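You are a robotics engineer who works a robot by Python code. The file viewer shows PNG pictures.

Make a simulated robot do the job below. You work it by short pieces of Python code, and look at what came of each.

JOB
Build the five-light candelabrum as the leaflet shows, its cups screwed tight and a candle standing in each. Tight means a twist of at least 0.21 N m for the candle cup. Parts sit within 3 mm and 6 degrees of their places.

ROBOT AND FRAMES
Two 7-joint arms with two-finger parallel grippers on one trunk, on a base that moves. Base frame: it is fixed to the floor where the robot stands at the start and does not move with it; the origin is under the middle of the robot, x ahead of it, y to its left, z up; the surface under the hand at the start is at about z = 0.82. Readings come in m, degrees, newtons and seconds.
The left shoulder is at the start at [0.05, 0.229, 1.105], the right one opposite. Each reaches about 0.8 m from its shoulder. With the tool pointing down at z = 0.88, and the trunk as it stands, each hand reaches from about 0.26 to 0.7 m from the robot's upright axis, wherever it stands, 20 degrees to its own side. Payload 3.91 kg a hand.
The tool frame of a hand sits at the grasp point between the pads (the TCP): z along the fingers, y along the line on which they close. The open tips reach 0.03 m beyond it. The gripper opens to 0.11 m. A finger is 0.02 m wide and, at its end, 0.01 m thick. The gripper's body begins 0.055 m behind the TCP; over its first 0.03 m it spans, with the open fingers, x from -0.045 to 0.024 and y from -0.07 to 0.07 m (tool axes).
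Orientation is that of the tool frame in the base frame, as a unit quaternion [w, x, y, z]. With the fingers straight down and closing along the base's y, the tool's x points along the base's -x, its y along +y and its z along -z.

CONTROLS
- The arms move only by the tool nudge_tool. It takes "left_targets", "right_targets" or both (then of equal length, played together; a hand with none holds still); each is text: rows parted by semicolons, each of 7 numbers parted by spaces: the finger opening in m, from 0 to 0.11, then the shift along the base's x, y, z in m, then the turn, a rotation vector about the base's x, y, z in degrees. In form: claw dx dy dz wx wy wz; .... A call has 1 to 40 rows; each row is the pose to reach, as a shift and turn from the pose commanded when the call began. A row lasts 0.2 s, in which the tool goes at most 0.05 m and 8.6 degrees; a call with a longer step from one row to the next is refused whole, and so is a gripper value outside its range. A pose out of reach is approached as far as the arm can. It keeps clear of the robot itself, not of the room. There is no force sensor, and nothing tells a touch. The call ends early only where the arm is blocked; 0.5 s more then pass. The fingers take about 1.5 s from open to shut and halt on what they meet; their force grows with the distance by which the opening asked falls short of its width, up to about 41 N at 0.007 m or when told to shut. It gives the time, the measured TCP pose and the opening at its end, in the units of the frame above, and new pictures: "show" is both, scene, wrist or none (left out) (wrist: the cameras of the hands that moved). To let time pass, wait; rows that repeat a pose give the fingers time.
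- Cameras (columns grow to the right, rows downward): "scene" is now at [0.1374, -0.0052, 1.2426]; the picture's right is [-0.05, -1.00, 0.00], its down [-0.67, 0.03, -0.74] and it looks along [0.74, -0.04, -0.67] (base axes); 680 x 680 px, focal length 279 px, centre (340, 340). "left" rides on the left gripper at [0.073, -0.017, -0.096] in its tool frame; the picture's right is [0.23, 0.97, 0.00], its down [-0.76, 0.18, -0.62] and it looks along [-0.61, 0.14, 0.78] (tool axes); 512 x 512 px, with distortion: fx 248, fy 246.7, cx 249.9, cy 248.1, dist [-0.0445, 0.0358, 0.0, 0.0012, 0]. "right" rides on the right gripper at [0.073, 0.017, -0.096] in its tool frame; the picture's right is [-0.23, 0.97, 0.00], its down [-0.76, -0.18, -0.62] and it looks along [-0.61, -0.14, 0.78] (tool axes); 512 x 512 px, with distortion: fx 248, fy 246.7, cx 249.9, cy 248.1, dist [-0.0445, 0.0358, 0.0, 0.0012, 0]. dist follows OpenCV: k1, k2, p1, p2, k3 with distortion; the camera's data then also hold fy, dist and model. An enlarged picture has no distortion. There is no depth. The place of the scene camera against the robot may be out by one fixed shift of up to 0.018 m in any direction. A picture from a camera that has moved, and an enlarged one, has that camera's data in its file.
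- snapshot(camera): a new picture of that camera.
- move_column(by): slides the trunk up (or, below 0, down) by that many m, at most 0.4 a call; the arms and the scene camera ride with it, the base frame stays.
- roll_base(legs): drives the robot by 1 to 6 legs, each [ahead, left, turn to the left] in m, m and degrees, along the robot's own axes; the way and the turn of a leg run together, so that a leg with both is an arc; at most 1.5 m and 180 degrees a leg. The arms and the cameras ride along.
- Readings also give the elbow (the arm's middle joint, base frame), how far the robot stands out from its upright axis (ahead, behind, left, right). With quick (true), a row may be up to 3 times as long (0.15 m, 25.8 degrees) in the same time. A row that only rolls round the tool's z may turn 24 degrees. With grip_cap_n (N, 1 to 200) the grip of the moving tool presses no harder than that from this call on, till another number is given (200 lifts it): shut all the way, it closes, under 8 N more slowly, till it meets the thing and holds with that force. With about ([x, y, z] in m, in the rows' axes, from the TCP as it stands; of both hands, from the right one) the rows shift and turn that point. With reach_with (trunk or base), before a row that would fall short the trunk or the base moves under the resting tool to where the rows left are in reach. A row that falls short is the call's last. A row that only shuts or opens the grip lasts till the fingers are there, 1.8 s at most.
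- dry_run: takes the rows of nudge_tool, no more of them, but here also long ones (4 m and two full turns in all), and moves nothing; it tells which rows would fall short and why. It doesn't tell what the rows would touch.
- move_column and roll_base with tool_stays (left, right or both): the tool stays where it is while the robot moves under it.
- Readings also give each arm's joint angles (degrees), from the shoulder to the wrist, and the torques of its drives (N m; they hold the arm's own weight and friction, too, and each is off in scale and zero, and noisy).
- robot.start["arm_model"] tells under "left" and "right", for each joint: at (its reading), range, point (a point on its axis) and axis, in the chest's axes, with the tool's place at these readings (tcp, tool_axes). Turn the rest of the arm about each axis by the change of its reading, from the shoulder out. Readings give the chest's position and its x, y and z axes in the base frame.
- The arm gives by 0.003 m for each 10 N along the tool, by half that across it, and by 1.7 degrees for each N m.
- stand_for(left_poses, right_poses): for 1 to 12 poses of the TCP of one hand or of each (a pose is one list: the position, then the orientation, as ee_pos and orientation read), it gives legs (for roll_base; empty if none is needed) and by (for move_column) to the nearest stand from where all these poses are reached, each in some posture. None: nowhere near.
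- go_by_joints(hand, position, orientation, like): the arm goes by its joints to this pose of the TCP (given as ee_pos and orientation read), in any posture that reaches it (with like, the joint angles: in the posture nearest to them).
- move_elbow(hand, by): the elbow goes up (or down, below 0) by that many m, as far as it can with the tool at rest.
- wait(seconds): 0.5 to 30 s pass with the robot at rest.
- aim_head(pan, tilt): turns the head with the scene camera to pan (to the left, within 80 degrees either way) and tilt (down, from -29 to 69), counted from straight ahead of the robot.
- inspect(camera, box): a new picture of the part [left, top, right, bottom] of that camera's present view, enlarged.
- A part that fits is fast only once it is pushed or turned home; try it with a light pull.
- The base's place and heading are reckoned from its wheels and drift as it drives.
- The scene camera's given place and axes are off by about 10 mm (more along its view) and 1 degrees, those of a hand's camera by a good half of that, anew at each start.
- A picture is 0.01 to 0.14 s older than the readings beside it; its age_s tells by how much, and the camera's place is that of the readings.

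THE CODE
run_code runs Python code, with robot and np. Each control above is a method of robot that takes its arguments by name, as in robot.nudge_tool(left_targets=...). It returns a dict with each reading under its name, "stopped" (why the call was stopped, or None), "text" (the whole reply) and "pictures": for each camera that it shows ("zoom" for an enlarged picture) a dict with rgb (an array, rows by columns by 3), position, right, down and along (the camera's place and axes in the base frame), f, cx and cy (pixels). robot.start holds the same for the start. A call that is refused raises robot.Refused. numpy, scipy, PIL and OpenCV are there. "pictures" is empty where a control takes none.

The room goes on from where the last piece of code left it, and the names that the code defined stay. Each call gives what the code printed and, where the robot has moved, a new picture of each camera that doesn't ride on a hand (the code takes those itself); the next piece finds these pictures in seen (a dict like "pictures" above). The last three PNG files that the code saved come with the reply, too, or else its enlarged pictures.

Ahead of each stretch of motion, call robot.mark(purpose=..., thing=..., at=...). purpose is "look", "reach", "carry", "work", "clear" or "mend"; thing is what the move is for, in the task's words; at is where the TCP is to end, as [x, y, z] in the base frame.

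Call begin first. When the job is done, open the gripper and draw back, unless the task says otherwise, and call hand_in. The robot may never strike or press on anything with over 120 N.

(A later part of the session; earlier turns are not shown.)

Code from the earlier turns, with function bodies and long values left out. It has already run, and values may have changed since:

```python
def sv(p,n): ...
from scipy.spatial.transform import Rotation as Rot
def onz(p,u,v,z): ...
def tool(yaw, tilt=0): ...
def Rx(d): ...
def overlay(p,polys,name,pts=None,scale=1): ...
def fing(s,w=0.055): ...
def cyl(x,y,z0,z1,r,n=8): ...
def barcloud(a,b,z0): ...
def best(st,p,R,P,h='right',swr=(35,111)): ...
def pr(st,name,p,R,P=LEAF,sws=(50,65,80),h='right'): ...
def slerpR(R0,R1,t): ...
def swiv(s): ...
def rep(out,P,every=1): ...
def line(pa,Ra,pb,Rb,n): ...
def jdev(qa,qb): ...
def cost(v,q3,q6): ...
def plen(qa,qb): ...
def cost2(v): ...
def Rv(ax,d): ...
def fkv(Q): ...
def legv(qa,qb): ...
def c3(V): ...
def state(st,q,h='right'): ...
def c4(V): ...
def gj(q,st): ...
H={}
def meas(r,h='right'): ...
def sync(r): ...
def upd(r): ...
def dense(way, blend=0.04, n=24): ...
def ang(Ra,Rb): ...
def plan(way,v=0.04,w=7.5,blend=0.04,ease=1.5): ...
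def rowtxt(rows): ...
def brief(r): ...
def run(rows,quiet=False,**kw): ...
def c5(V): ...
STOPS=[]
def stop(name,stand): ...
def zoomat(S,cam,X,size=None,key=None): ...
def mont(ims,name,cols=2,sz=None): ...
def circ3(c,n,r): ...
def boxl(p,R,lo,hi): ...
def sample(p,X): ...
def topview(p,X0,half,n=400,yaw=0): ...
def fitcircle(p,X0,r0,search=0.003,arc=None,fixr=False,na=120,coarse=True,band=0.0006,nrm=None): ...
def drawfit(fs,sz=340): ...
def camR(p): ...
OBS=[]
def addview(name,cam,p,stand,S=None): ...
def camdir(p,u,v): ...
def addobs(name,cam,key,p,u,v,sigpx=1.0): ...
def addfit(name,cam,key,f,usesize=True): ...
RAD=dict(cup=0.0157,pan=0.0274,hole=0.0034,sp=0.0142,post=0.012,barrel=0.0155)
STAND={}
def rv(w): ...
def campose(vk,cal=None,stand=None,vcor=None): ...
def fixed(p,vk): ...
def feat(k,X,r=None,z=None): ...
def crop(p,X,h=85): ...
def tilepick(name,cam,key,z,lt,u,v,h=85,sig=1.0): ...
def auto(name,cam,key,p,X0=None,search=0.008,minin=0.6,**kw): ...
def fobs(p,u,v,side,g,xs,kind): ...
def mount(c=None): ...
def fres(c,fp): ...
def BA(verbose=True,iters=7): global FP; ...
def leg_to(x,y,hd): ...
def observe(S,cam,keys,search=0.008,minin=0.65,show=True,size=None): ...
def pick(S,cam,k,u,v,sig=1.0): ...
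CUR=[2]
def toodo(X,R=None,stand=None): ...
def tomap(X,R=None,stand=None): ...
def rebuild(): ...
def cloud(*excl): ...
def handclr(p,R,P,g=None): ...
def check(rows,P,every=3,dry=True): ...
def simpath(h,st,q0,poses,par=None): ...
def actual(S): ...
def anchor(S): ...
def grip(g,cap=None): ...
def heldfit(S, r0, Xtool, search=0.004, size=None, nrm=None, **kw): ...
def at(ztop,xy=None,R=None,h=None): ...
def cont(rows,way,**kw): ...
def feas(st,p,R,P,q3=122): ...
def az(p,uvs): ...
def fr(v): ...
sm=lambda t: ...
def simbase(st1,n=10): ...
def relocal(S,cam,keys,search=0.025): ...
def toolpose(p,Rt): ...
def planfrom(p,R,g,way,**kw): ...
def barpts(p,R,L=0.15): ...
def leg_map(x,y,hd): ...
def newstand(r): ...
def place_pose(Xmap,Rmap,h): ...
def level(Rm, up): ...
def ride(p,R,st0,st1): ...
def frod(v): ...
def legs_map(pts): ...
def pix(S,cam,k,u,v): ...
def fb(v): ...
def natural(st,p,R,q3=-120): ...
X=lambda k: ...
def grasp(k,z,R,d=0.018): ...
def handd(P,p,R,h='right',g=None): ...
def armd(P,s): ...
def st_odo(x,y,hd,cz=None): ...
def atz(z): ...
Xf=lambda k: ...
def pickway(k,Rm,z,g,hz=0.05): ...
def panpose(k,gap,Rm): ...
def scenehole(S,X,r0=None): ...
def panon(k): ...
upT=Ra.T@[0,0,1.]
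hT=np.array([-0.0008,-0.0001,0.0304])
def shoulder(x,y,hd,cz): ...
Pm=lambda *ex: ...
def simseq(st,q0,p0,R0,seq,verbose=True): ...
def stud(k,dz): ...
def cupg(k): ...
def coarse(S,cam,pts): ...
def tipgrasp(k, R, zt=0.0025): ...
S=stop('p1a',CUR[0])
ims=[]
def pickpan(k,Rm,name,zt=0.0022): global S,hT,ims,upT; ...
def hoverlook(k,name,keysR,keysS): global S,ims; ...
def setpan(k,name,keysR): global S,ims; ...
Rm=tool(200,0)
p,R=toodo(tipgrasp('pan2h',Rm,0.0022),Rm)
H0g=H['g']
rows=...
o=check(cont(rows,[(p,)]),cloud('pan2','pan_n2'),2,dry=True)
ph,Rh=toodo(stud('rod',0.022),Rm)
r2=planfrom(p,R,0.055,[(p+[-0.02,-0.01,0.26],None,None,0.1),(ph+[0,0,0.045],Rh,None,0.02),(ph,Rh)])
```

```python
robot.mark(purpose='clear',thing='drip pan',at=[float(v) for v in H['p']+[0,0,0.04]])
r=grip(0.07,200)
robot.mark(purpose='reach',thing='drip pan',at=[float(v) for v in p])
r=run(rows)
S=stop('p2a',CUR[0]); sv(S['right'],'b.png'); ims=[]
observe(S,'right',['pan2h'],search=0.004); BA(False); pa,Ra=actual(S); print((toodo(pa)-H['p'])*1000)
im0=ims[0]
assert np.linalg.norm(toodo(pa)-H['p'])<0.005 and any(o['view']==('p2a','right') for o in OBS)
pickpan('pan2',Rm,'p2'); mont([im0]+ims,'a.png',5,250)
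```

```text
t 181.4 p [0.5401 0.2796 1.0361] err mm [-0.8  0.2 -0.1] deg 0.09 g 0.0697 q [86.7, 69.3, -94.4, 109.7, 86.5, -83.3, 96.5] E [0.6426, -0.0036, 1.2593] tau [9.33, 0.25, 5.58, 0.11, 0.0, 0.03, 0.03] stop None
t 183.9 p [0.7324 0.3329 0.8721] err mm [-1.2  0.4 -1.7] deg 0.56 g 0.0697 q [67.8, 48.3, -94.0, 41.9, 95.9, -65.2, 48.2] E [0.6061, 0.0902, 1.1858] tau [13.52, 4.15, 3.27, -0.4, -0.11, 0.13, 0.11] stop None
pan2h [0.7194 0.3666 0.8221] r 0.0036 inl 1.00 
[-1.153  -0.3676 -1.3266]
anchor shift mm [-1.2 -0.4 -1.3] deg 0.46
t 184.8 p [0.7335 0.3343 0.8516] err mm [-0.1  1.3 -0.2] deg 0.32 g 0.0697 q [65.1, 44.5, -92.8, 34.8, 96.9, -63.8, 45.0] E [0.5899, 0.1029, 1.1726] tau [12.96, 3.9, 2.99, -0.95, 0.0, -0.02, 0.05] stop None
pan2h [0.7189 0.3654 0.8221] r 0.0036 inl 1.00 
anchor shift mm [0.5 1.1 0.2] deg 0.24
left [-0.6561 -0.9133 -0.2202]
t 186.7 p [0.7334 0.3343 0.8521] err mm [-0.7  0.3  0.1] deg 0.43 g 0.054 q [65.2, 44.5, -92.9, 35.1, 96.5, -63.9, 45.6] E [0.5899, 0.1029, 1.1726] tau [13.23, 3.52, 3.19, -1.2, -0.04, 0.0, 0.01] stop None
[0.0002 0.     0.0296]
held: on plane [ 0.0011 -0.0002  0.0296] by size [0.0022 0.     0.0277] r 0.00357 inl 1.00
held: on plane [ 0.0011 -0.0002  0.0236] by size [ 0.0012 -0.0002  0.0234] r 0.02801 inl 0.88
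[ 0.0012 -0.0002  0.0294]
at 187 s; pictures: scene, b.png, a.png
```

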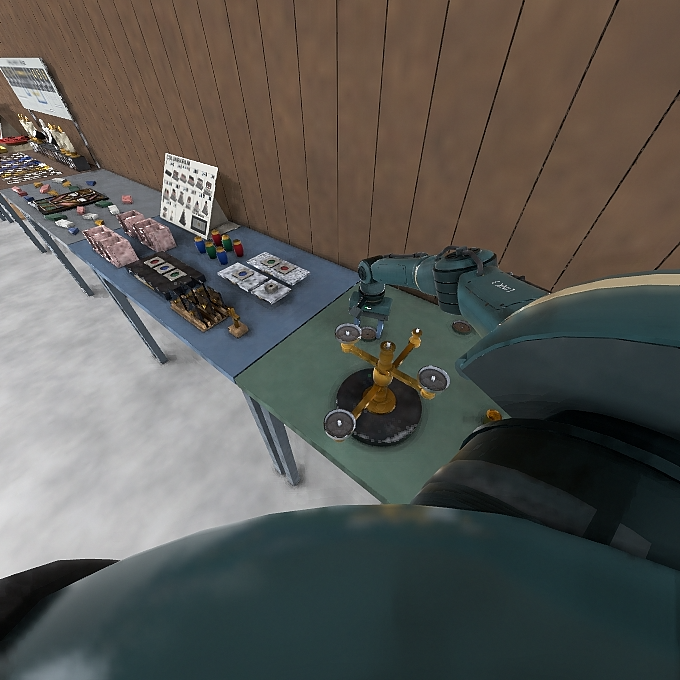

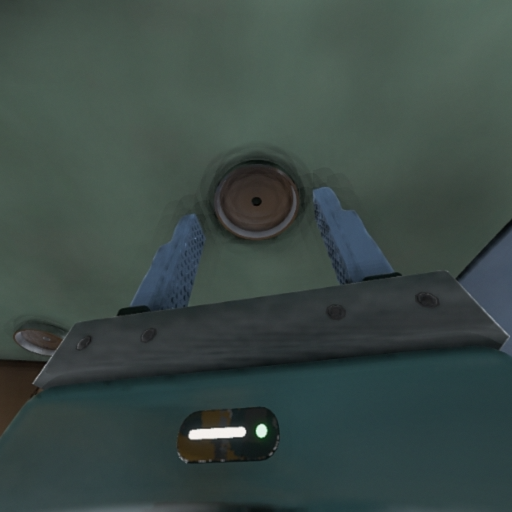

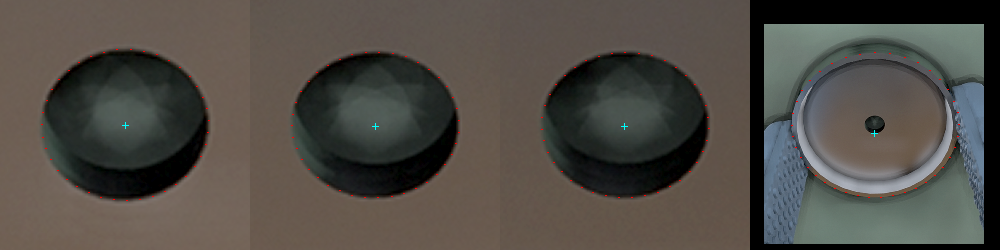

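```python
Rm=level(tool(200,0),upT); ph,Rh=panpose('rod',0.0025,Rm)
rows=plan([(np.r_[H['p'][:2]+[-0.04,-0.03],1.11],None,None,0.11),(ph+[0,0,0.032],Rh,None,0.025),(ph,Rh)],v=0.04,ease=2.5)
o=check(rows,cloud(),2,dry=False)
robot.mark(purpose='carry',thing='drip pan',at=[float(v) for v in ph-[0,0,0.014]])
r=run(rows)
hoverlook('rod','p2d',['rod','n2','f2'],['n1','f1','n2','f2','rod'])
```

```text
0 [0.733 0.333 0.86 ] [66, 47, -93, 39, 96, -64, 47] E [0.6  0.1  1.18] sw 75 arm 0.097 hand 0.076 err 0.000
2 [0.724 0.326 0.919] [73, 56, -94, 56, 92, -69, 56] E [0.62 0.06 1.21] sw 77 arm 0.136 hand 0.064 err 0.000
4 [0.712 0.317 0.997] [82, 63, -93, 69, 90, -78, 62] E [0.64 0.03 1.25] sw 83 arm 0.150 hand 0.091 err 0.000
6 [0.688 0.3   1.07 ] [89, 69, -91, 81, 90, -88, 68] E [0.64 0.   1.27] sw 88 arm 0.153 hand 0.115 err 0.000
8 [0.635 0.26  1.107] [94, 77, -90, 100, 91, -94, 79] E [ 0.65 -0.04  1.28] sw 91 arm 0.147 hand 0.087 err 0.000
10 [0.571 0.212 1.109] [95, 84, -90, 118, 93, -94, 91] E [ 0.64 -0.08  1.28] sw 92 arm 0.139 hand 0.046 err 0.000
12 [0.536 0.186 1.084] [93, 87, -92, 128, 90, -90, 97] E [ 0.64 -0.1   1.27] sw 90 arm 0.135 hand 0.012 err 0.000
13 [0.536 0.186 1.076] [92, 87, -93, 128, 89, -89, 97] E [ 0.64 -0.1   1.27] sw 89 arm 0.134 hand 0.004 err 0.000
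min arm 0.097 (row 0) hand 0.004 (row 13)
t 189.9 p [0.5364 0.186  1.0773] err mm [ 0.3 -0.1  1.2] deg 0.33 g 0.054 q [86.8, 87.0, -87.7, 128.1, 89.1, -89.6, 97.0] E [0.6417, -0.0956, 1.2704] tau [5.89, 0.69, 5.36, -0.26, 0.05, 0.05, 0.0] stop None
held: on plane [ 0.0011 -0.0003  0.0296] by size [0.0028 0.0001 0.0267] r 0.00360 inl 0.93
hand est [ 0.2131 -0.4298  6.4894]
at 190 s; pictures: scene, b.png, a.png
```

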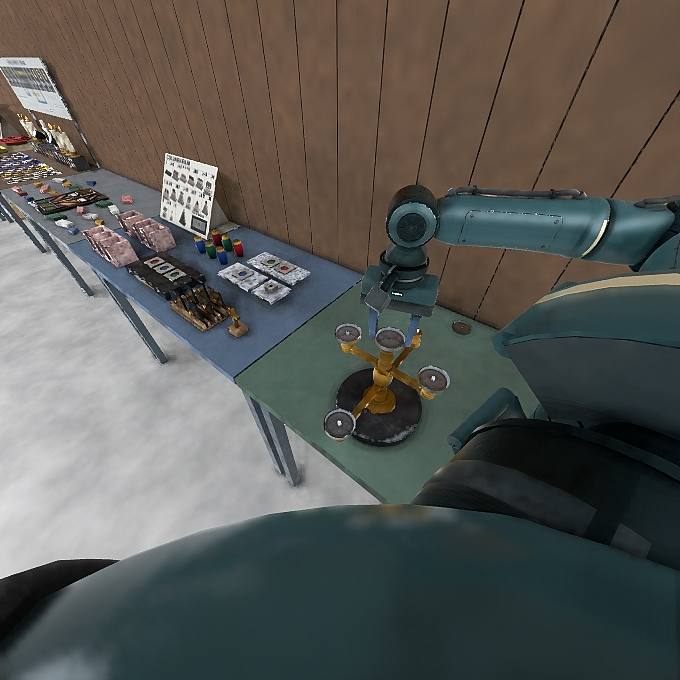

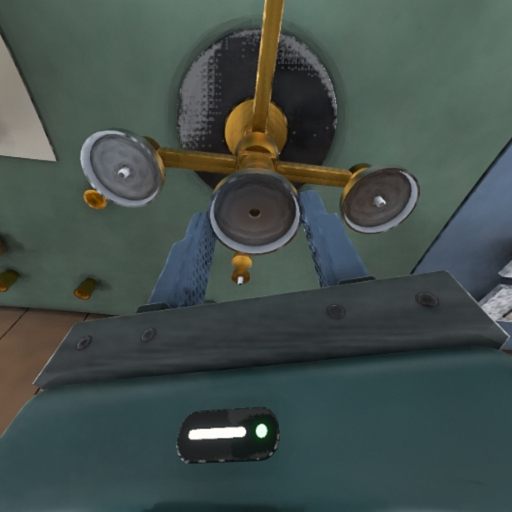

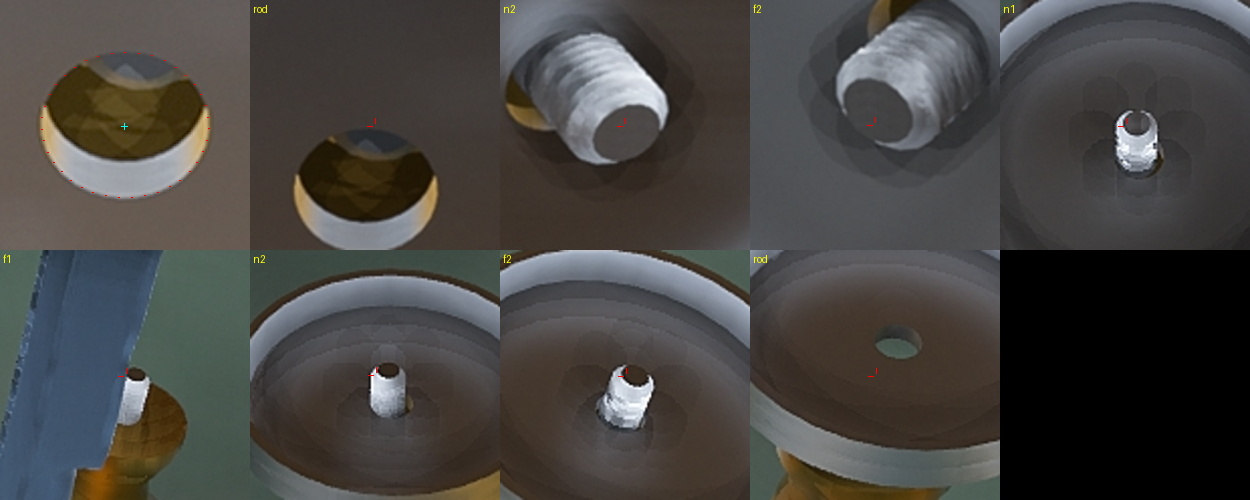

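```python
pick(S,'right','rod',380,118,5); pick(S,'right','n2',626,132,3); pick(S,'right','f2',877,112,3)
for k,u,v in [('n1',1136,124),('f1',136,374),('n2',388,371),('f2',636,376)]: pick(S,'scene',k,u,v)
setpan('rod','p2e',['rod','n2','f2','f1'])
```

```text
hand est [ 0.4231 -0.5522  6.6087]
scene: r 0.00355 inl 0.77 [0.5297 0.2076 1.0476]
[ 0.9326 -0.557   6.6087]
anchor shift mm [ 0.3 -0.6  1.1] deg 0.24
t 191.4 p [0.5365 0.1854 1.0625] err mm [ 0.4 -0.7 -0.6] deg 0.12 g 0.054 q [84.9, 86.7, -88.8, 127.8, 87.2, -87.3, 97.1] E [0.6415, -0.0965, 1.2675] tau [5.74, 0.26, 5.22, -0.03, -0.11, 0.04, 0.06] stop None
held: on plane [ 0.0013 -0.0013  0.0236] by size [-0.0009 -0.0018  0.0273] r 0.02719 inl 0.38
hand est [ 0.159   0.1435 -8.425 ]
at 191 s; pictures: scene, b.png, a.png
```

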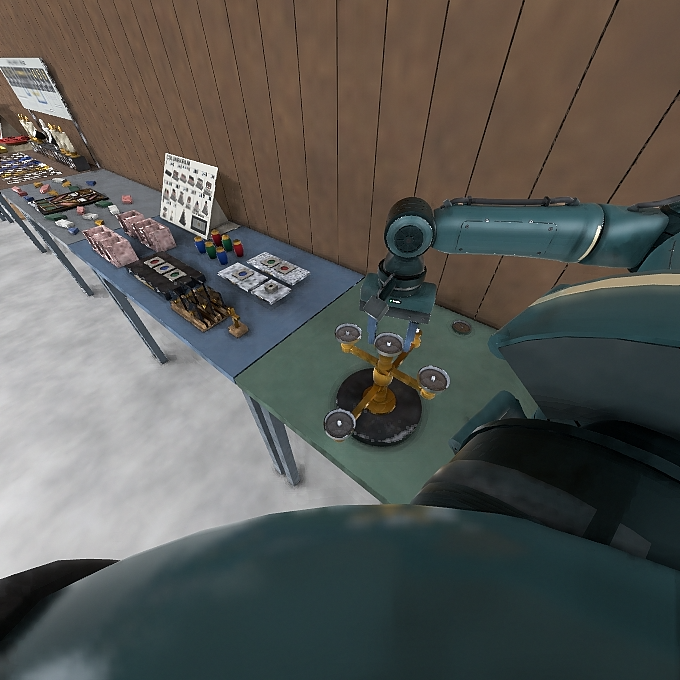

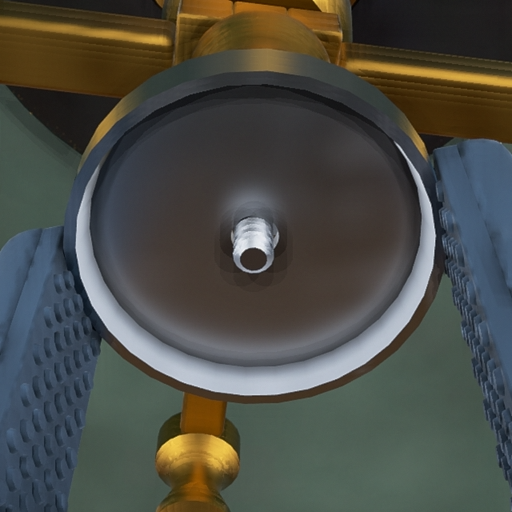

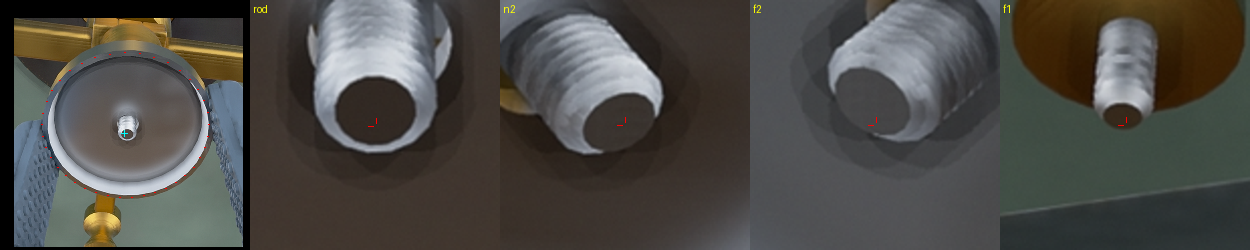

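```python
pick(S,'right','rod',376,110,3); pick(S,'right','n2',619,122,3); pick(S,'right','f2',872,101,3); pick(S,'right','f1',1123,116,2); BA(False); anchor(S)
panon('rod'); print(H['st'])
for cz in (1.185,1.17,1.155):
  for tl in (-10,):
    R3=tool(197,tl); p,R=toodo(tipgrasp('pan3h',R3,0.003),R3); dz=H['st'][3]-cz
    ptop=p+[0,0,0.03+dz]
    rows=planfrom(H['p'],H['R'],0.07,[(H['p']+[0,0,0.04],None,0.07,0.02),(np.r_[H['p'][:2]+[0.17,-0.03],1.09],None,None,0.1),(ptop,R)],v=0.045)
    o=simpath('right',H['st'],H['q'],[(a,b) for a,b,g in rows]); print(cz,tl,o[-1]['q'].round(),'err %.3f'%o[-1]['err'])
    st=np.r_[tomap([H['st'][0],H['st'][1],0])[:2],H['st'][2]+np.degrees(STAND[CUR[0]][2]),cz]; s=state(st,o[-1]['q'])
    seq=[('pan3',tipgrasp('pan3h',R3),R3,(),0.87),('f1',stud('f1',0.022)+[-0.005,0,0],tool(215,tl),(),1.03),('cup2',cupg('cup2'),tool(180),(),0.97),('f1',stud('f1',0.035),tool(180),(),1.05)]
    simseq(st,o[-1]['q'],s['p'],s['R'],seq)
```

```text
anchor shift mm [ 0.6  0.3 -0.5] deg 0.06
(0.1016, -0.0217, 73.08178158285916, 1.2713)
1.185 -10 [ 73.  78. -97.  43. 101. -62.  23.] err 0.000
  pan3   [68, 74, -98, 38, 106, -59, 21] sw 64 arm 0.042 err 0.000 q4 max 43
  f1     [91, 95, -93, 112, 81, -83, 58] sw 88 arm 0.043 err 0.000 q4 max 111
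  cup2   [68, 81, -110, 29, 127, -68, 17] sw 49 arm 0.032 err 0.000 q4 max 111
  f1     [91, 91, -90, 103, 90, -91, 87] sw 90 arm 0.035 err 0.000 q4 max 102
1.17 -10 [ 75.  79. -96.  44.  99. -65.  24.] err 0.000
  pan3   [71, 76, -97, 41, 103, -61, 22] sw 66 arm 0.031 err 0.000 q4 max 45
  f1     [92, 95, -91, 112, 82, -86, 58] sw 90 arm 0.031 err 0.000 q4 max 111
  cup2   [72, 83, -108, 32, 121, -70, 19] sw 54 arm 0.021 err 0.000 q4 max 111
  f1     [93, 91, -89, 103, 91, -94, 87] sw 92 arm 0.023 err 0.000 q4 max 102
1.155 -10 [ 77.  80. -95.  46.  96. -67.  25.] err 0.000
  pan3   [73, 78, -96, 43, 101, -63, 23] sw 69 arm 0.020 err 0.000 q4 max 46
  f1     [94, 95, -90, 112, 83, -88, 57] sw 92 arm 0.016 err 0.000 q4 max 111
  cup2   [75, 85, -107, 34, 116, -72, 21] sw 59 arm 0.009 err 0.000 q4 max 111
  f1     [94, 91, -88, 102, 91, -96, 87] sw 94 arm 0.010 err 0.000 q4 max 102
at 191 s; pictures: none, as the robot has not moved
```

```python
R3=tool(200,-10); p,R=toodo(tipgrasp('pan3h',R3,0.003),R3); dz=H['st'][3]-1.19; ptop=p+[0,0,0.032+dz]
robot.mark(purpose='clear',thing='drip pan',at=[float(v) for v in H['p']+[0,0,0.04]])
r=grip(0.07,200)
rows=plan([(H['p']+[0,0,0.04],None,0.07,0.02),(np.r_[H['p'][:2]+[0.17,-0.03],1.09],None,None,0.1),(ptop,R)],v=0.045,ease=2)
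o=check(rows,cloud('pan_rod','rod'),2,dry=False)
robot.mark(purpose='reach',thing='drip pan',at=[float(v) for v in p])
r=run(rows)
d=1.19-H['st'][3]; r=robot.move_column(by=float(d)); print(r['stopped']); H['p']=H['p']+[0,0,d]; upd(r); print(H['st'],meas(r)[0]-H['p'])
S=stop('p3a',CUR[0]); sv(S['right'],'b.png'); ims=[]
observe(S,'right',['pan3h','cup2'],search=0.004); BA(False); pa,Ra=actual(S); print((toodo(pa)-H['p'])*1000)
mont(ims,'a.png',5,250)
p,R=toodo(tipgrasp('pan3h',R3,0.003),R3); o=check(plan([(p,R)],v=0.015),cloud('pan3'),3)
```

```text
t 192.0 p [0.5364 0.1856 1.0625] err mm [-0.3 -0.8 -0.1] deg 0.50 g 0.0698 q [84.9, 86.3, -88.8, 127.7, 87.1, -87.8, 97.4] E [0.6412, -0.0932, 1.2691] tau [5.82, 0.44, 5.1, -0.12, -0.02, -0.03, 0.04] stop None
0 [0.537 0.186 1.072] [86, 87, -88, 128, 89, -89, 97] E [ 0.64 -0.1   1.27] sw 89 arm 0.133 hand 0.024 err 0.000
2 [0.584 0.178 1.099] [89, 91, -85, 122, 92, -93, 87] E [ 0.64 -0.12  1.27] sw 91 arm 0.134 hand 0.044 err 0.000
4 [0.666 0.163 1.09 ] [88, 95, -86, 109, 90, -91, 70] E [ 0.63 -0.14  1.27] sw 90 arm 0.134 hand 0.099 err 0.000
6 [0.744 0.148 1.065] [86, 94, -89, 94, 88, -86, 56] E [ 0.63 -0.13  1.27] sw 87 arm 0.134 hand 0.079 err 0.000
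8 [0.816 0.133 1.026] [82, 91, -93, 79, 89, -76, 44] E [ 0.64 -0.12  1.27] sw 81 arm 0.131 hand 0.105 err 0.000
10 [0.887 0.117 0.985] [77, 84, -97, 57, 95, -66, 29] E [ 0.64 -0.08  1.26] sw 73 arm 0.125 hand 0.125 err 0.000
12 [0.92  0.11  0.965] [73, 78, -97, 42, 102, -62, 20] E [ 0.64 -0.05  1.24] sw 68 arm 0.121 hand 0.104 err 0.000
min arm 0.121 (row 12) hand 0.024 (row 0)
t 195.0 p [0.919  0.1096 0.966 ] err mm [-1.2 -0.6  0.6] deg 0.59 g 0.0698 q [77.9, 77.4, -104.3, 42.4, 104.3, -61.6, 19.3] E [0.64, -0.0474, 1.2467] tau [7.77, 3.46, 3.73, -1.84, -0.13, 0.25, 0.09] stop None
None
(0.0997, -0.0225, 73.08178158285916, 1.1903) [-0.0003  0.0003  0.0022]
pan3h [0.9215 0.1532 0.8221] r 0.0036 inl 0.91 
cup2 [0.9231 0.023  0.855 ] r 0.0159 inl 0.94 
[-0.4699  0.3064  1.7943]
0 [0.92  0.11  0.882] [76, 77, -104, 41, 106, -61, 18] E [ 0.64 -0.04  1.16] sw 65 arm 0.051 hand 0.060 err 0.000
3 [0.92  0.11  0.852] [70, 73, -104, 36, 111, -57, 16] E [ 0.64 -0.03  1.15] sw 60 arm 0.049 hand 0.057 err 0.000
min arm 0.049 (row 3) hand 0.057 (row 3)
every row is in reach
at 196 s; pictures: scene, b.png, a.png
```

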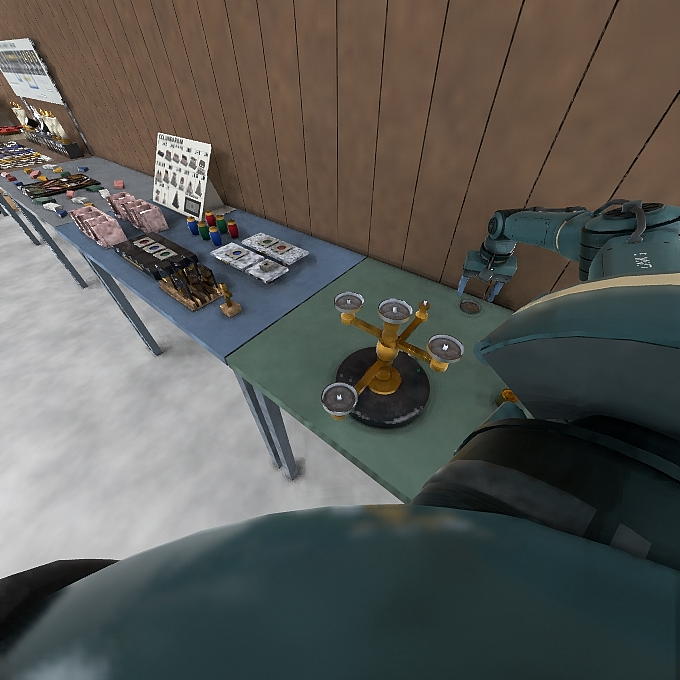

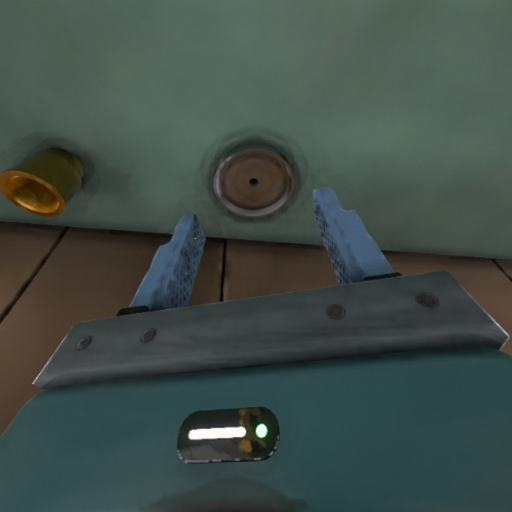

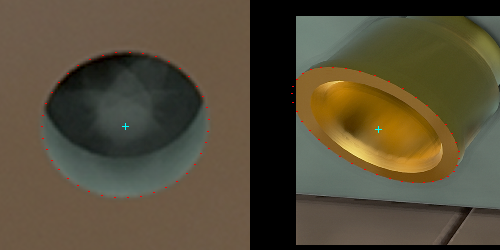

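```python
vk=('p3a','right'); zc=fixed(zoomat({'right':fixed(S['right'],vk),'z':{}},'right',np.r_[Xf('cup2')[:2],0.84],size=110),vk)
c=Xf('cup2'); up=np.array([0,0,1.])
overlay(zc,[circ3(c,up,0.016),circ3(c,up,0.012),circ3(c-0.025*up,up,0.016),circ3(c-0.035*up,up,0.012)],'c.png',scale=2)
pickpan('pan3',R3,'p3',zt=0.0028); mont(ims,'a.png',5,250)
```

```text
anchor shift mm [-0.5  0.3  1.8] deg 0.46
t 197.5 p [0.9211 0.1097 0.8522] err mm [ 0.8 -0.6  0.3] deg 0.19 g 0.0698 q [69.8, 73.6, -103.1, 36.4, 111.2, -56.8, 15.5] E [0.6411, -0.0297, 1.1506] tau [7.87, 5.42, 2.92, -2.17, -0.08, 0.21, 0.06] stop None
pan3h [0.9208 0.1529 0.8221] r 0.0036 inl 0.95 
anchor shift mm [ 0.8 -0.3  0.1] deg 0.27
left [-0.9339  0.3674 -0.162 ]
t 199.3 p [0.921  0.1098 0.8521] err mm [-0.1 -0.2  0. ] deg 0.16 g 0.0552 q [69.8, 73.6, -103.1, 36.4, 111.1, -56.7, 15.5] E [0.6411, -0.0297, 1.1506] tau [7.34, 4.74, 3.19, -2.75, -0.07, 0.15, 0.04] stop None
[0.001  0.     0.0299]
held: on plane [ 0.0004 -0.0004  0.03  ] by size [0.0022 0.     0.0269] r 0.00361 inl 0.95
held: on plane [-0.0005  0.0007  0.0241] by size [-0.0025  0.0002  0.0274] r 0.02725 inl 0.38
[-0.0015  0.0002  0.0333]
at 199 s; pictures: scene, c.png, a.png
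```

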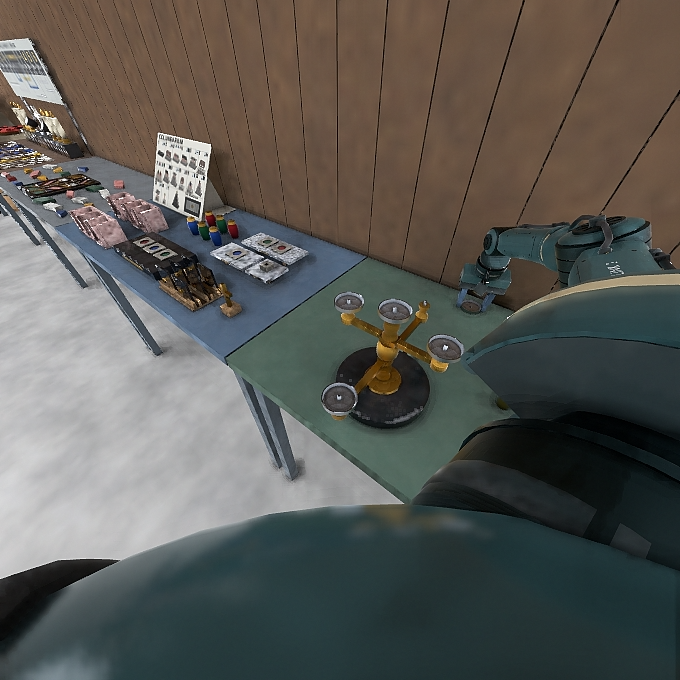

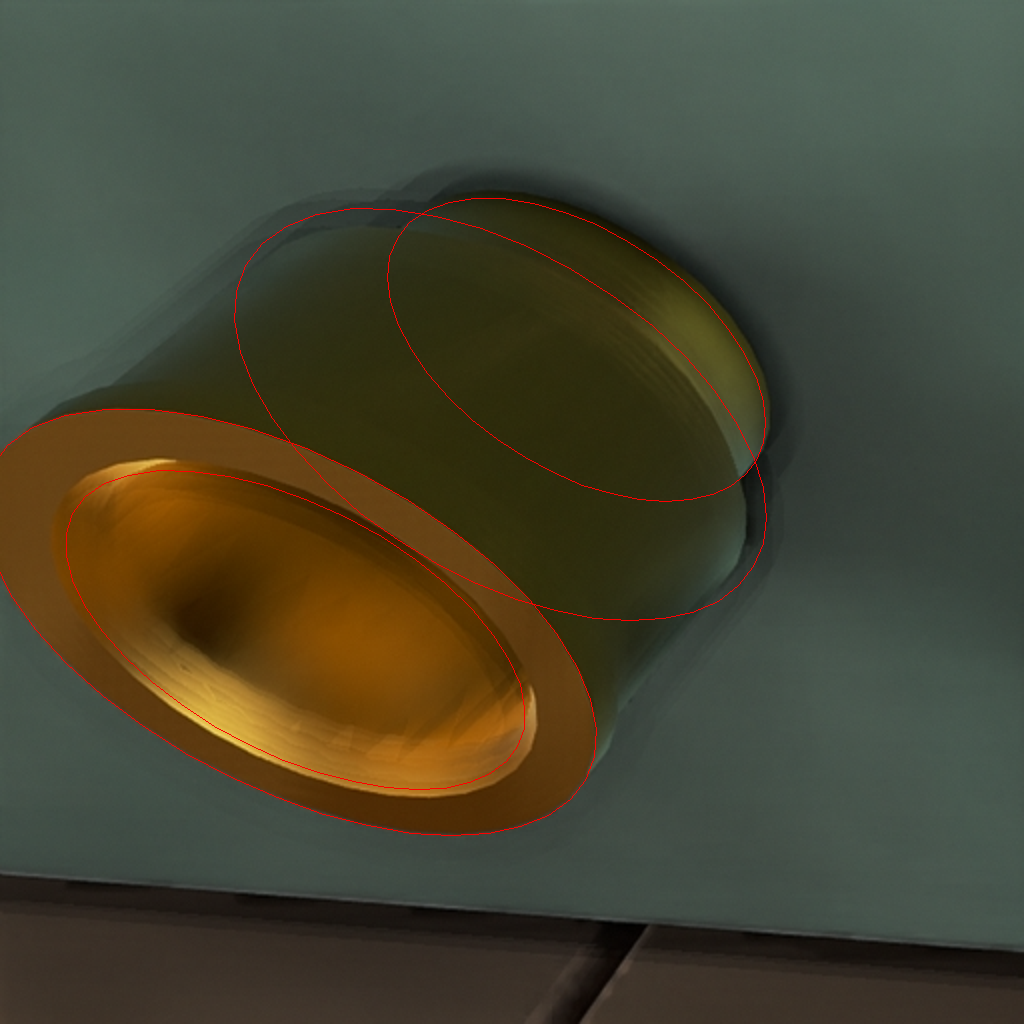

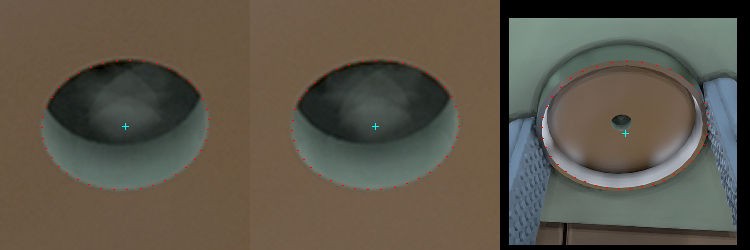

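```python
Rm=level(tool(215,-10),upT); ph,Rh=panpose('f1',0.0025,Rm)
rows=plan([(np.r_[H['p'][:2]+[-0.05,0.01],1.03],None,None,0.09),(ph+[0,0,0.032],Rh,None,0.025),(ph,Rh)],v=0.04,ease=2.5)
o=check(rows,cloud(),2,dry=False)
robot.mark(purpose='carry',thing='drip pan',at=[float(v) for v in ph-[0,0,0.014]])
r=run(rows)
hoverlook('f1','p3d',['f1','cup1','cup2','cup3'],['n1','f1','n2','f2','rod'])
```

```text
0 [0.919 0.11  0.859] [72, 75, -103, 38, 109, -58, 17] E [ 0.64 -0.04  1.15] sw 61 arm 0.048 hand 0.071 err 0.000
2 [0.904 0.113 0.912] [82, 82, -102, 52, 97, -65, 26] E [ 0.64 -0.07  1.18] sw 72 arm 0.050 hand 0.107 err 0.000
4 [0.879 0.119 0.981] [92, 89, -96, 65, 87, -77, 32] E [ 0.64 -0.11  1.19] sw 86 arm 0.052 hand 0.130 err 0.000
6 [0.823 0.134 1.025] [96, 94, -92, 82, 83, -86, 40] E [ 0.63 -0.13  1.19] sw 93 arm 0.052 hand 0.127 err 0.000
8 [0.752 0.155 1.031] [96, 96, -91, 98, 83, -89, 48] E [ 0.63 -0.14  1.19] sw 94 arm 0.051 hand 0.065 err 0.000
10 [0.685 0.175 1.027] [96, 96, -91, 111, 83, -89, 56] E [ 0.63 -0.14  1.19] sw 93 arm 0.051 hand 0.030 err 0.000
12 [0.681 0.176 1.   ] [93, 96, -94, 112, 81, -84, 57] E [ 0.63 -0.14  1.19] sw 90 arm 0.050 hand 0.005 err 0.000
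min arm 0.048 (row 0) hand 0.005 (row 12)
t 202.6 p [0.6782 0.1749 1.0007] err mm [-2.4 -1.3  0.6] deg 0.38 g 0.0552 q [93.2, 96.0, -93.7, 112.7, 80.5, -84.2, 57.9] E [0.628, -0.1443, 1.187] tau [5.59, -0.29, 6.07, -0.1, -0.17, 0.11, 0.0] stop None
held: on plane [ 0.0005 -0.0004  0.03  ] by size [0.0025 0.0001 0.0264] r 0.00362 inl 0.93
cup1 out
cup2 [0.9233 0.0223 0.855 ] r 0.0160 inl 1.00 
cup3 out
hand est [-2.315  -1.3413  5.7335]
at 203 s; pictures: scene, b.png, a.png
```

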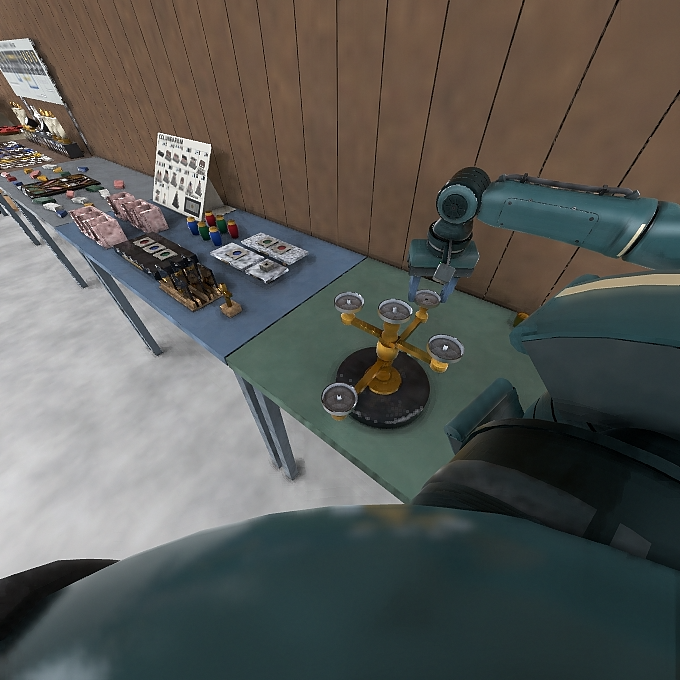

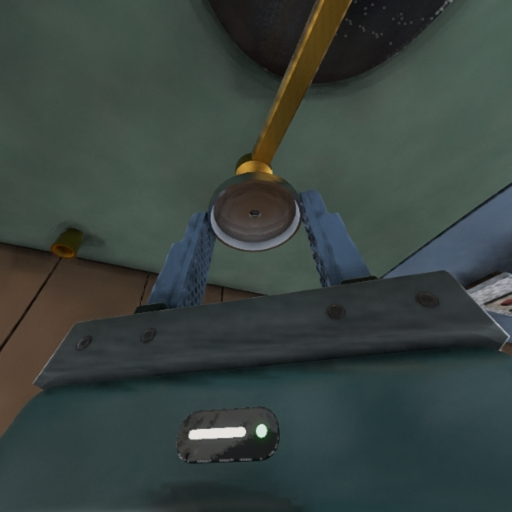

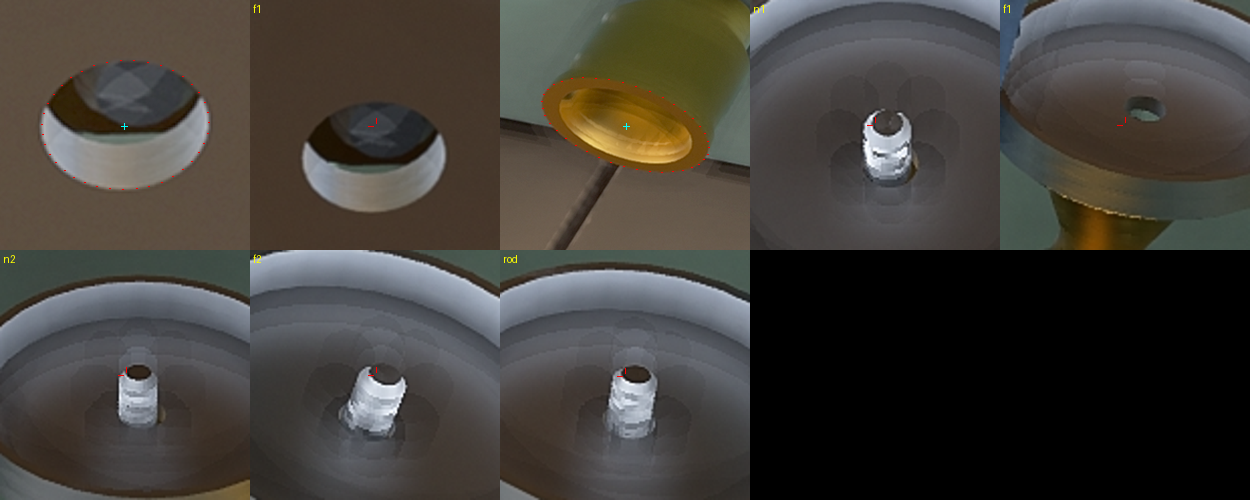

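```python
pick(S,'right','f1',389,122,5)
for k,u,v in [('n1',887,123),('n2',138,373),('f2',384,374),('rod',635,375)]: pick(S,'scene',k,u,v)
setpan('f1','p3e',['f1','cup2'])
```

```text
hand est [-2.0546 -1.4406  5.7142]
scene: r 0.00347 inl 0.78 [0.6766 0.2064 0.9706]
[-2.2415 -1.9212  5.7142]
anchor shift mm [-2.3 -1.3  0.1] deg 0.40
t 204.1 p [0.682  0.1771 0.9855] err mm [ 1.4  0.8 -1.5] deg 0.34 g 0.0552 q [91.7, 95.6, -94.9, 111.3, 80.5, -81.4, 57.3] E [0.627, -0.1417, 1.189] tau [4.44, -0.95, 5.84, 0.06, -0.14, 0.11, 0.1] stop None
held: on plane [-0.0005 -0.0013  0.0241] by size [-0.0025 -0.0018  0.0274] r 0.02724 inl 0.44
cup2 [0.9211 0.024  0.855 ] r 0.0159 inl 1.00 
hand est [ 0.5384  1.0366 -8.7586]
at 204 s; pictures: scene, b.png, a.png
```

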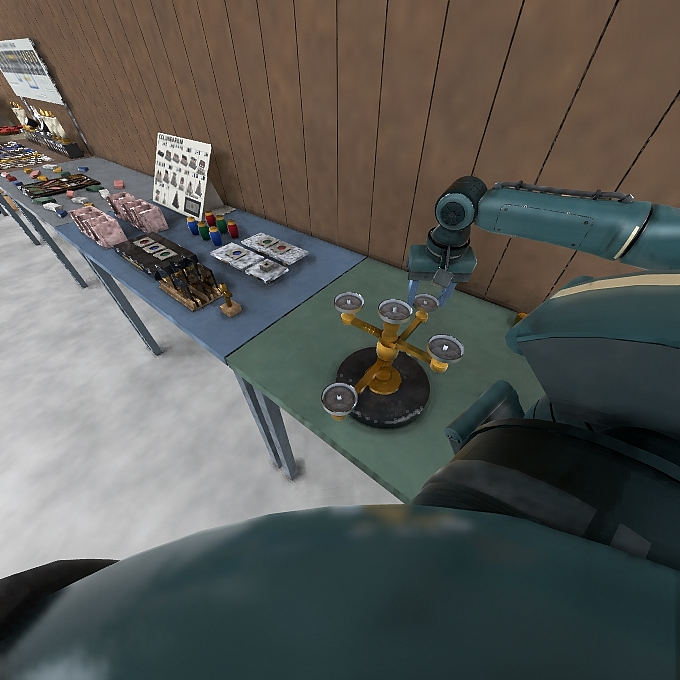

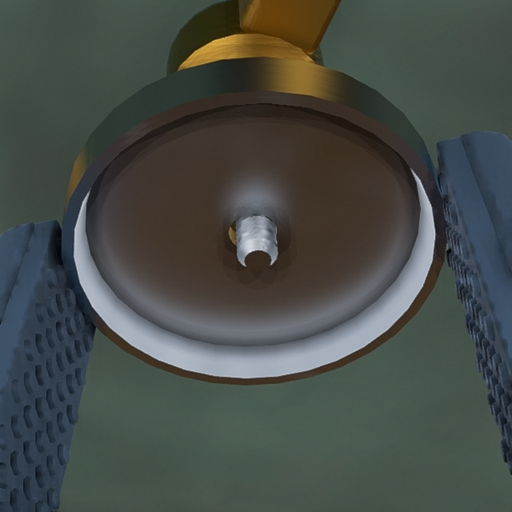

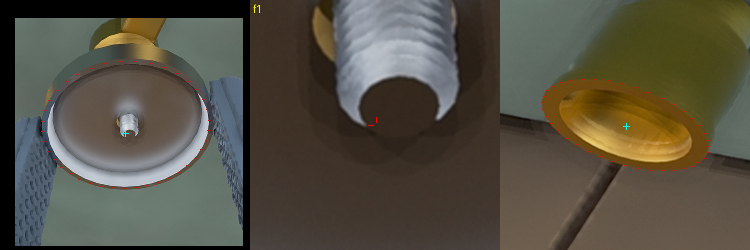

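```python
pick(S,'right','f1',399,106,3); BA(False); anchor(S); panon('f1')
robot.mark(purpose='clear',thing='drip pan',at=[float(v) for v in H['p']+[0,0,0.04]])
r=grip(0.068,200)
S=stop('p3f',CUR[0]); ims=[]; observe(S,'right',['f1'],search=0.003)
zf=fixed(zoomat({'right':fixed(S['right'],('p3f','right')),'z':{}},'right',Xf('f1')-[0,0,0.004],size=115),('p3f','right'))
c=Xf('f1'); overlay(zf,[circ3(c,up,0.0019),circ3(c-0.008*up,up,0.0035),circ3(c-0.002*up,up,0.028),circ3(c-0.002*up,up,0.026),circ3(c-0.011*up,up,0.028)],'c.png',scale=2)
ZC=Xf('cup2')[2]+0.0065
Rm=tool(325,0); p,R=toodo(np.r_[Xf('cup2')[:2],ZC],Rm)
rows=plan([(H['p']+[0.003,0,0.04],None,0.068,0.02),(np.r_[p[:2]+[-0.035,0.025],0.98],slerpR(H['R'],R,.8),0.055,0.06),(p+[0,0,0.036],R,0.05)],v=0.04,w=8.3,ease=2)
print(len(rows)); o=check(cont(rows,[(p,)]),cloud('cup2','pan_f1'),2)
```

```text
anchor shift mm [ 1.5  0.4 -0.6] deg 0.29
t 204.6 p [0.6831 0.176  0.9863] err mm [ 1.  -0.6 -0.1] deg 0.09 g 0.0683 q [91.7, 95.5, -94.8, 111.1, 80.5, -81.4, 57.2] E [0.6299, -0.1389, 1.1872] tau [4.87, -1.07, 6.03, -0.24, -0.14, 0.12, 0.06] stop None
16
0 [0.683 0.177 0.996] [93, 95, -94, 111, 81, -83, 57] E [ 0.63 -0.14  1.19] sw 89 arm 0.051 hand 0.023 err 0.000
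2 [0.71  0.156 1.021] [95, 99, -91, 107, 84, -87, 38] E [ 0.62 -0.16  1.19] sw 92 arm 0.050 hand 0.024 err 0.000
4 [0.747 0.124 1.012] [94, 102, -91, 100, 86, -85, 12] E [ 0.61 -0.17  1.19] sw 92 arm 0.049 hand 0.037 err 0.000
6 [0.785 0.092 1.003] [93, 103, -92, 92, 89, -85, -15] E [ 0.61 -0.18  1.19] sw 91 arm 0.049 hand 0.078 err 0.000
8 [0.822 0.06  0.995] [93, 103, -93, 81, 91, -84, -41] E [ 0.61 -0.18  1.19] sw 89 arm 0.050 hand 0.129 err 0.000
10 [0.86  0.028 0.984] [92, 100, -95, 69, 92, -84, -68] E [ 0.62 -0.17  1.19] sw 87 arm 0.050 hand 0.167 err 0.000
12 [0.893 0.001 0.956] [90, 95, -100, 54, 97, -81, -95] E [ 0.63 -0.14  1.19] sw 80 arm 0.049 hand 0.119 err 0.000
14 [ 0.917 -0.016  0.905] [81, 86, -110, 37, 114, -72, -121] E [ 0.64 -0.1   1.18] sw 62 arm 0.044 hand 0.085 err 0.000
16 [ 0.92  -0.018  0.879] [72, 82, -111, 30, 124, -69, -127] E [ 0.64 -0.08  1.16] sw 52 arm 0.039 hand 0.076 err 0.000
17 [ 0.92  -0.018  0.861] [65, 79, -110, 26, 130, -68, -130] E [ 0.64 -0.07  1.15] sw 47 arm 0.034 hand 0.074 err 0.000
min arm 0.034 (row 17) hand 0.023 (row 0)
every row is in reach
at 205 s; pictures: scene, c.png
```

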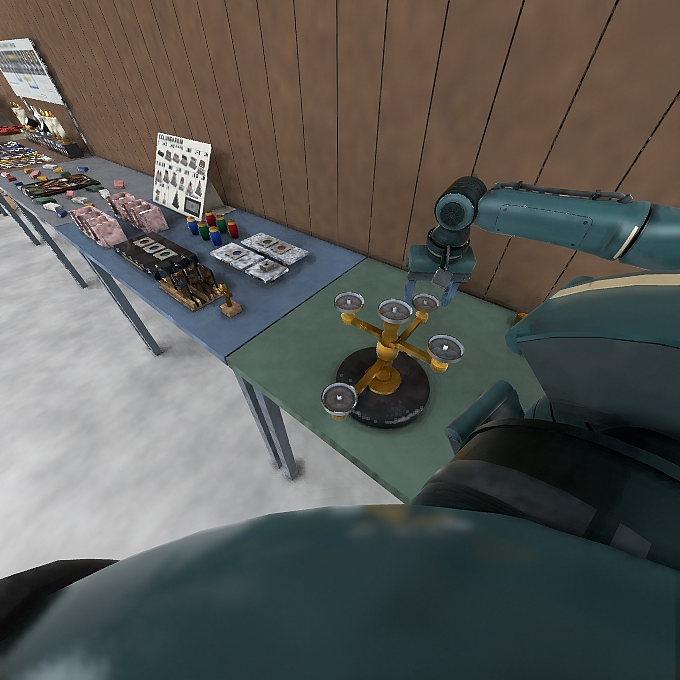

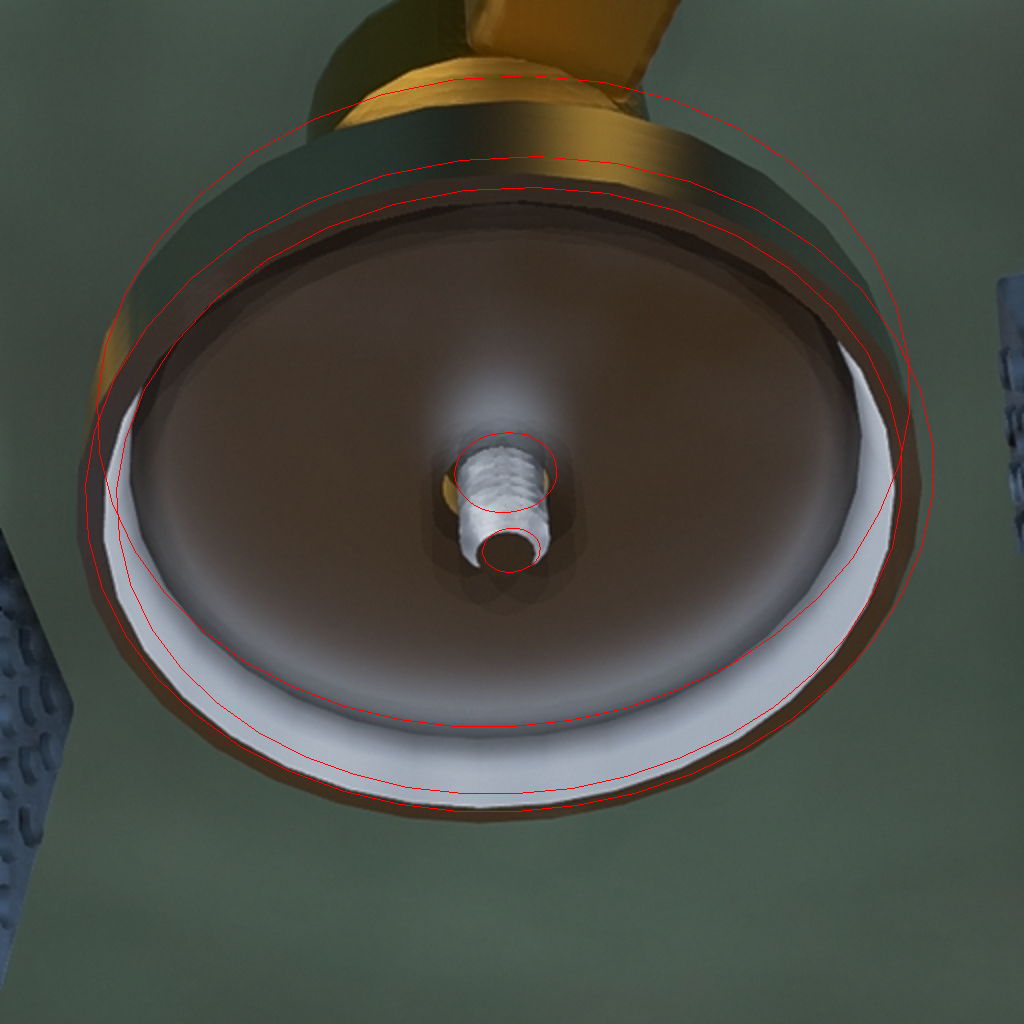

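```python
robot.mark(purpose='reach',thing='candle cup',at=[float(v) for v in p])
r=run(rows)
S=stop('c2a',CUR[0]); sv(S['right'],'b.png'); ims=[]
observe(S,'right',['cup2','cup3'],search=0.004); BA(False); pa,Ra=actual(S); print((toodo(pa)-H['p'])*1000, H['st'])
mont(ims,'a.png',5,250)
```

```text
t 208.8 p [ 0.9244 -0.0164  0.9005] err mm [4.  2.1 3.1] deg 5.55 g 0.051 q [77.6, 88.0, -108.0, 40.6, 111.4, -66.1, -117.3] E [0.6376, -0.1031, 1.1811] tau [3.19, 1.65, 3.32, -3.13, -0.36, 0.93, -1.55] stop None
cup2 [0.9221 0.0233 0.8549] r 0.0160 inl 0.98 
cup3 out
[4.2299 1.3131 2.9182] (0.0983, -0.0213, 73.08178158285916, 1.194)
at 209 s; pictures: scene, b.png, a.png
```

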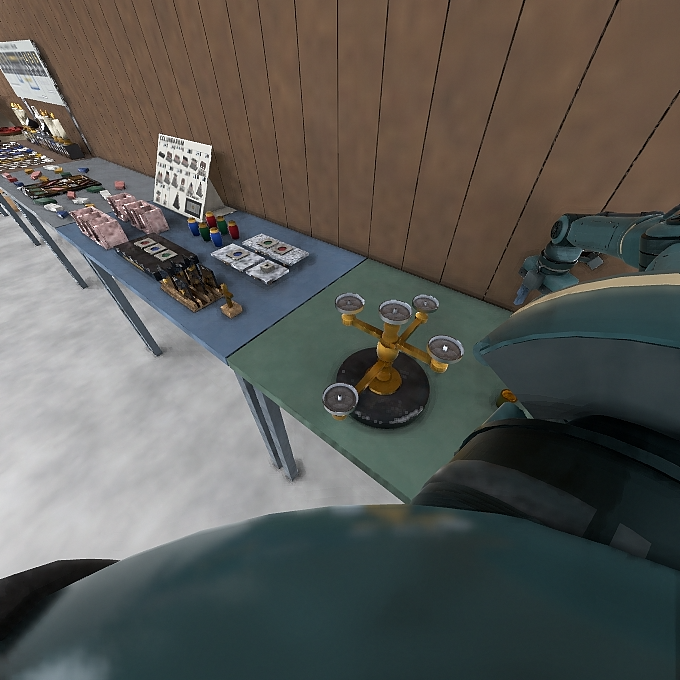

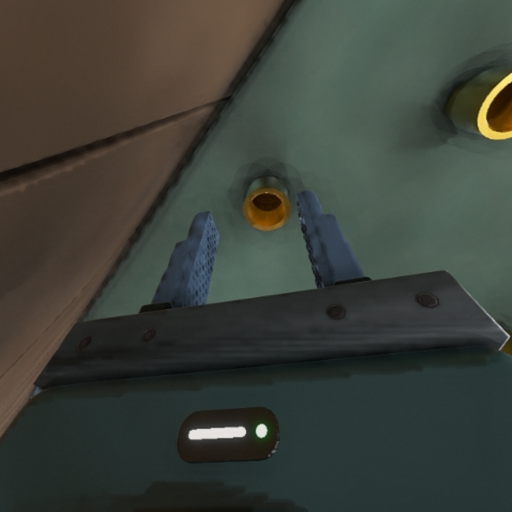

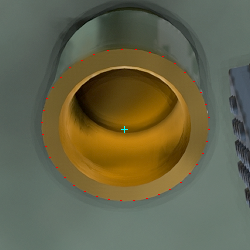

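```python
pf=fixed(S['right'],('c2a','right'))
for u,v in [(296,5),(231,97),(160,208),(85,310)]: print(onz(pf,u,v,0.8195))
pa,Ra=actual(S); print(pa,Rot.from_matrix(Ra@tomap(H['p'],H['R'])[1].T).as_rotvec(degrees=True))
for c in ([0.098,0.034,-0.09],[0.098,0.034,-0.128],[0.098,0,-0.128]): print(pa+Ra@np.array(c))
print(pf['position'])
S1=[s for s in STOPS if s['name']=='p3a'][0]; p1=fixed(S1['right'],('p3a','right'))
print([onz(p1,u,v,0.8195) for u,v in [(66,227),(224,239),(495,258)]])
z=robot.inspect(camera='scene',box=[500,190,640,330])['pictures']['zoom']; sv(z,'a.png')
```

```text
[ 0.9827 -0.0668  0.8195]
[ 0.9845 -0.0099  0.8195]
[0.9822 0.0953 0.8195]
[0.9891 0.2854 0.8195]
[0.9279 0.024  0.9004] [-0.1587 -5.054  -2.4352]
[ 0.9769 -0.0622  0.9954]
[ 0.9735 -0.062   1.0333]
[ 0.9941 -0.035   1.035 ]
[ 0.9685 -0.0344  1.0071]
[array([ 0.9836, -0.0004,  0.8195]), array([0.9841, 0.1343, 0.8195]), array([0.9827, 0.4059, 0.8195])]
at 209 s; pictures: a.png
```

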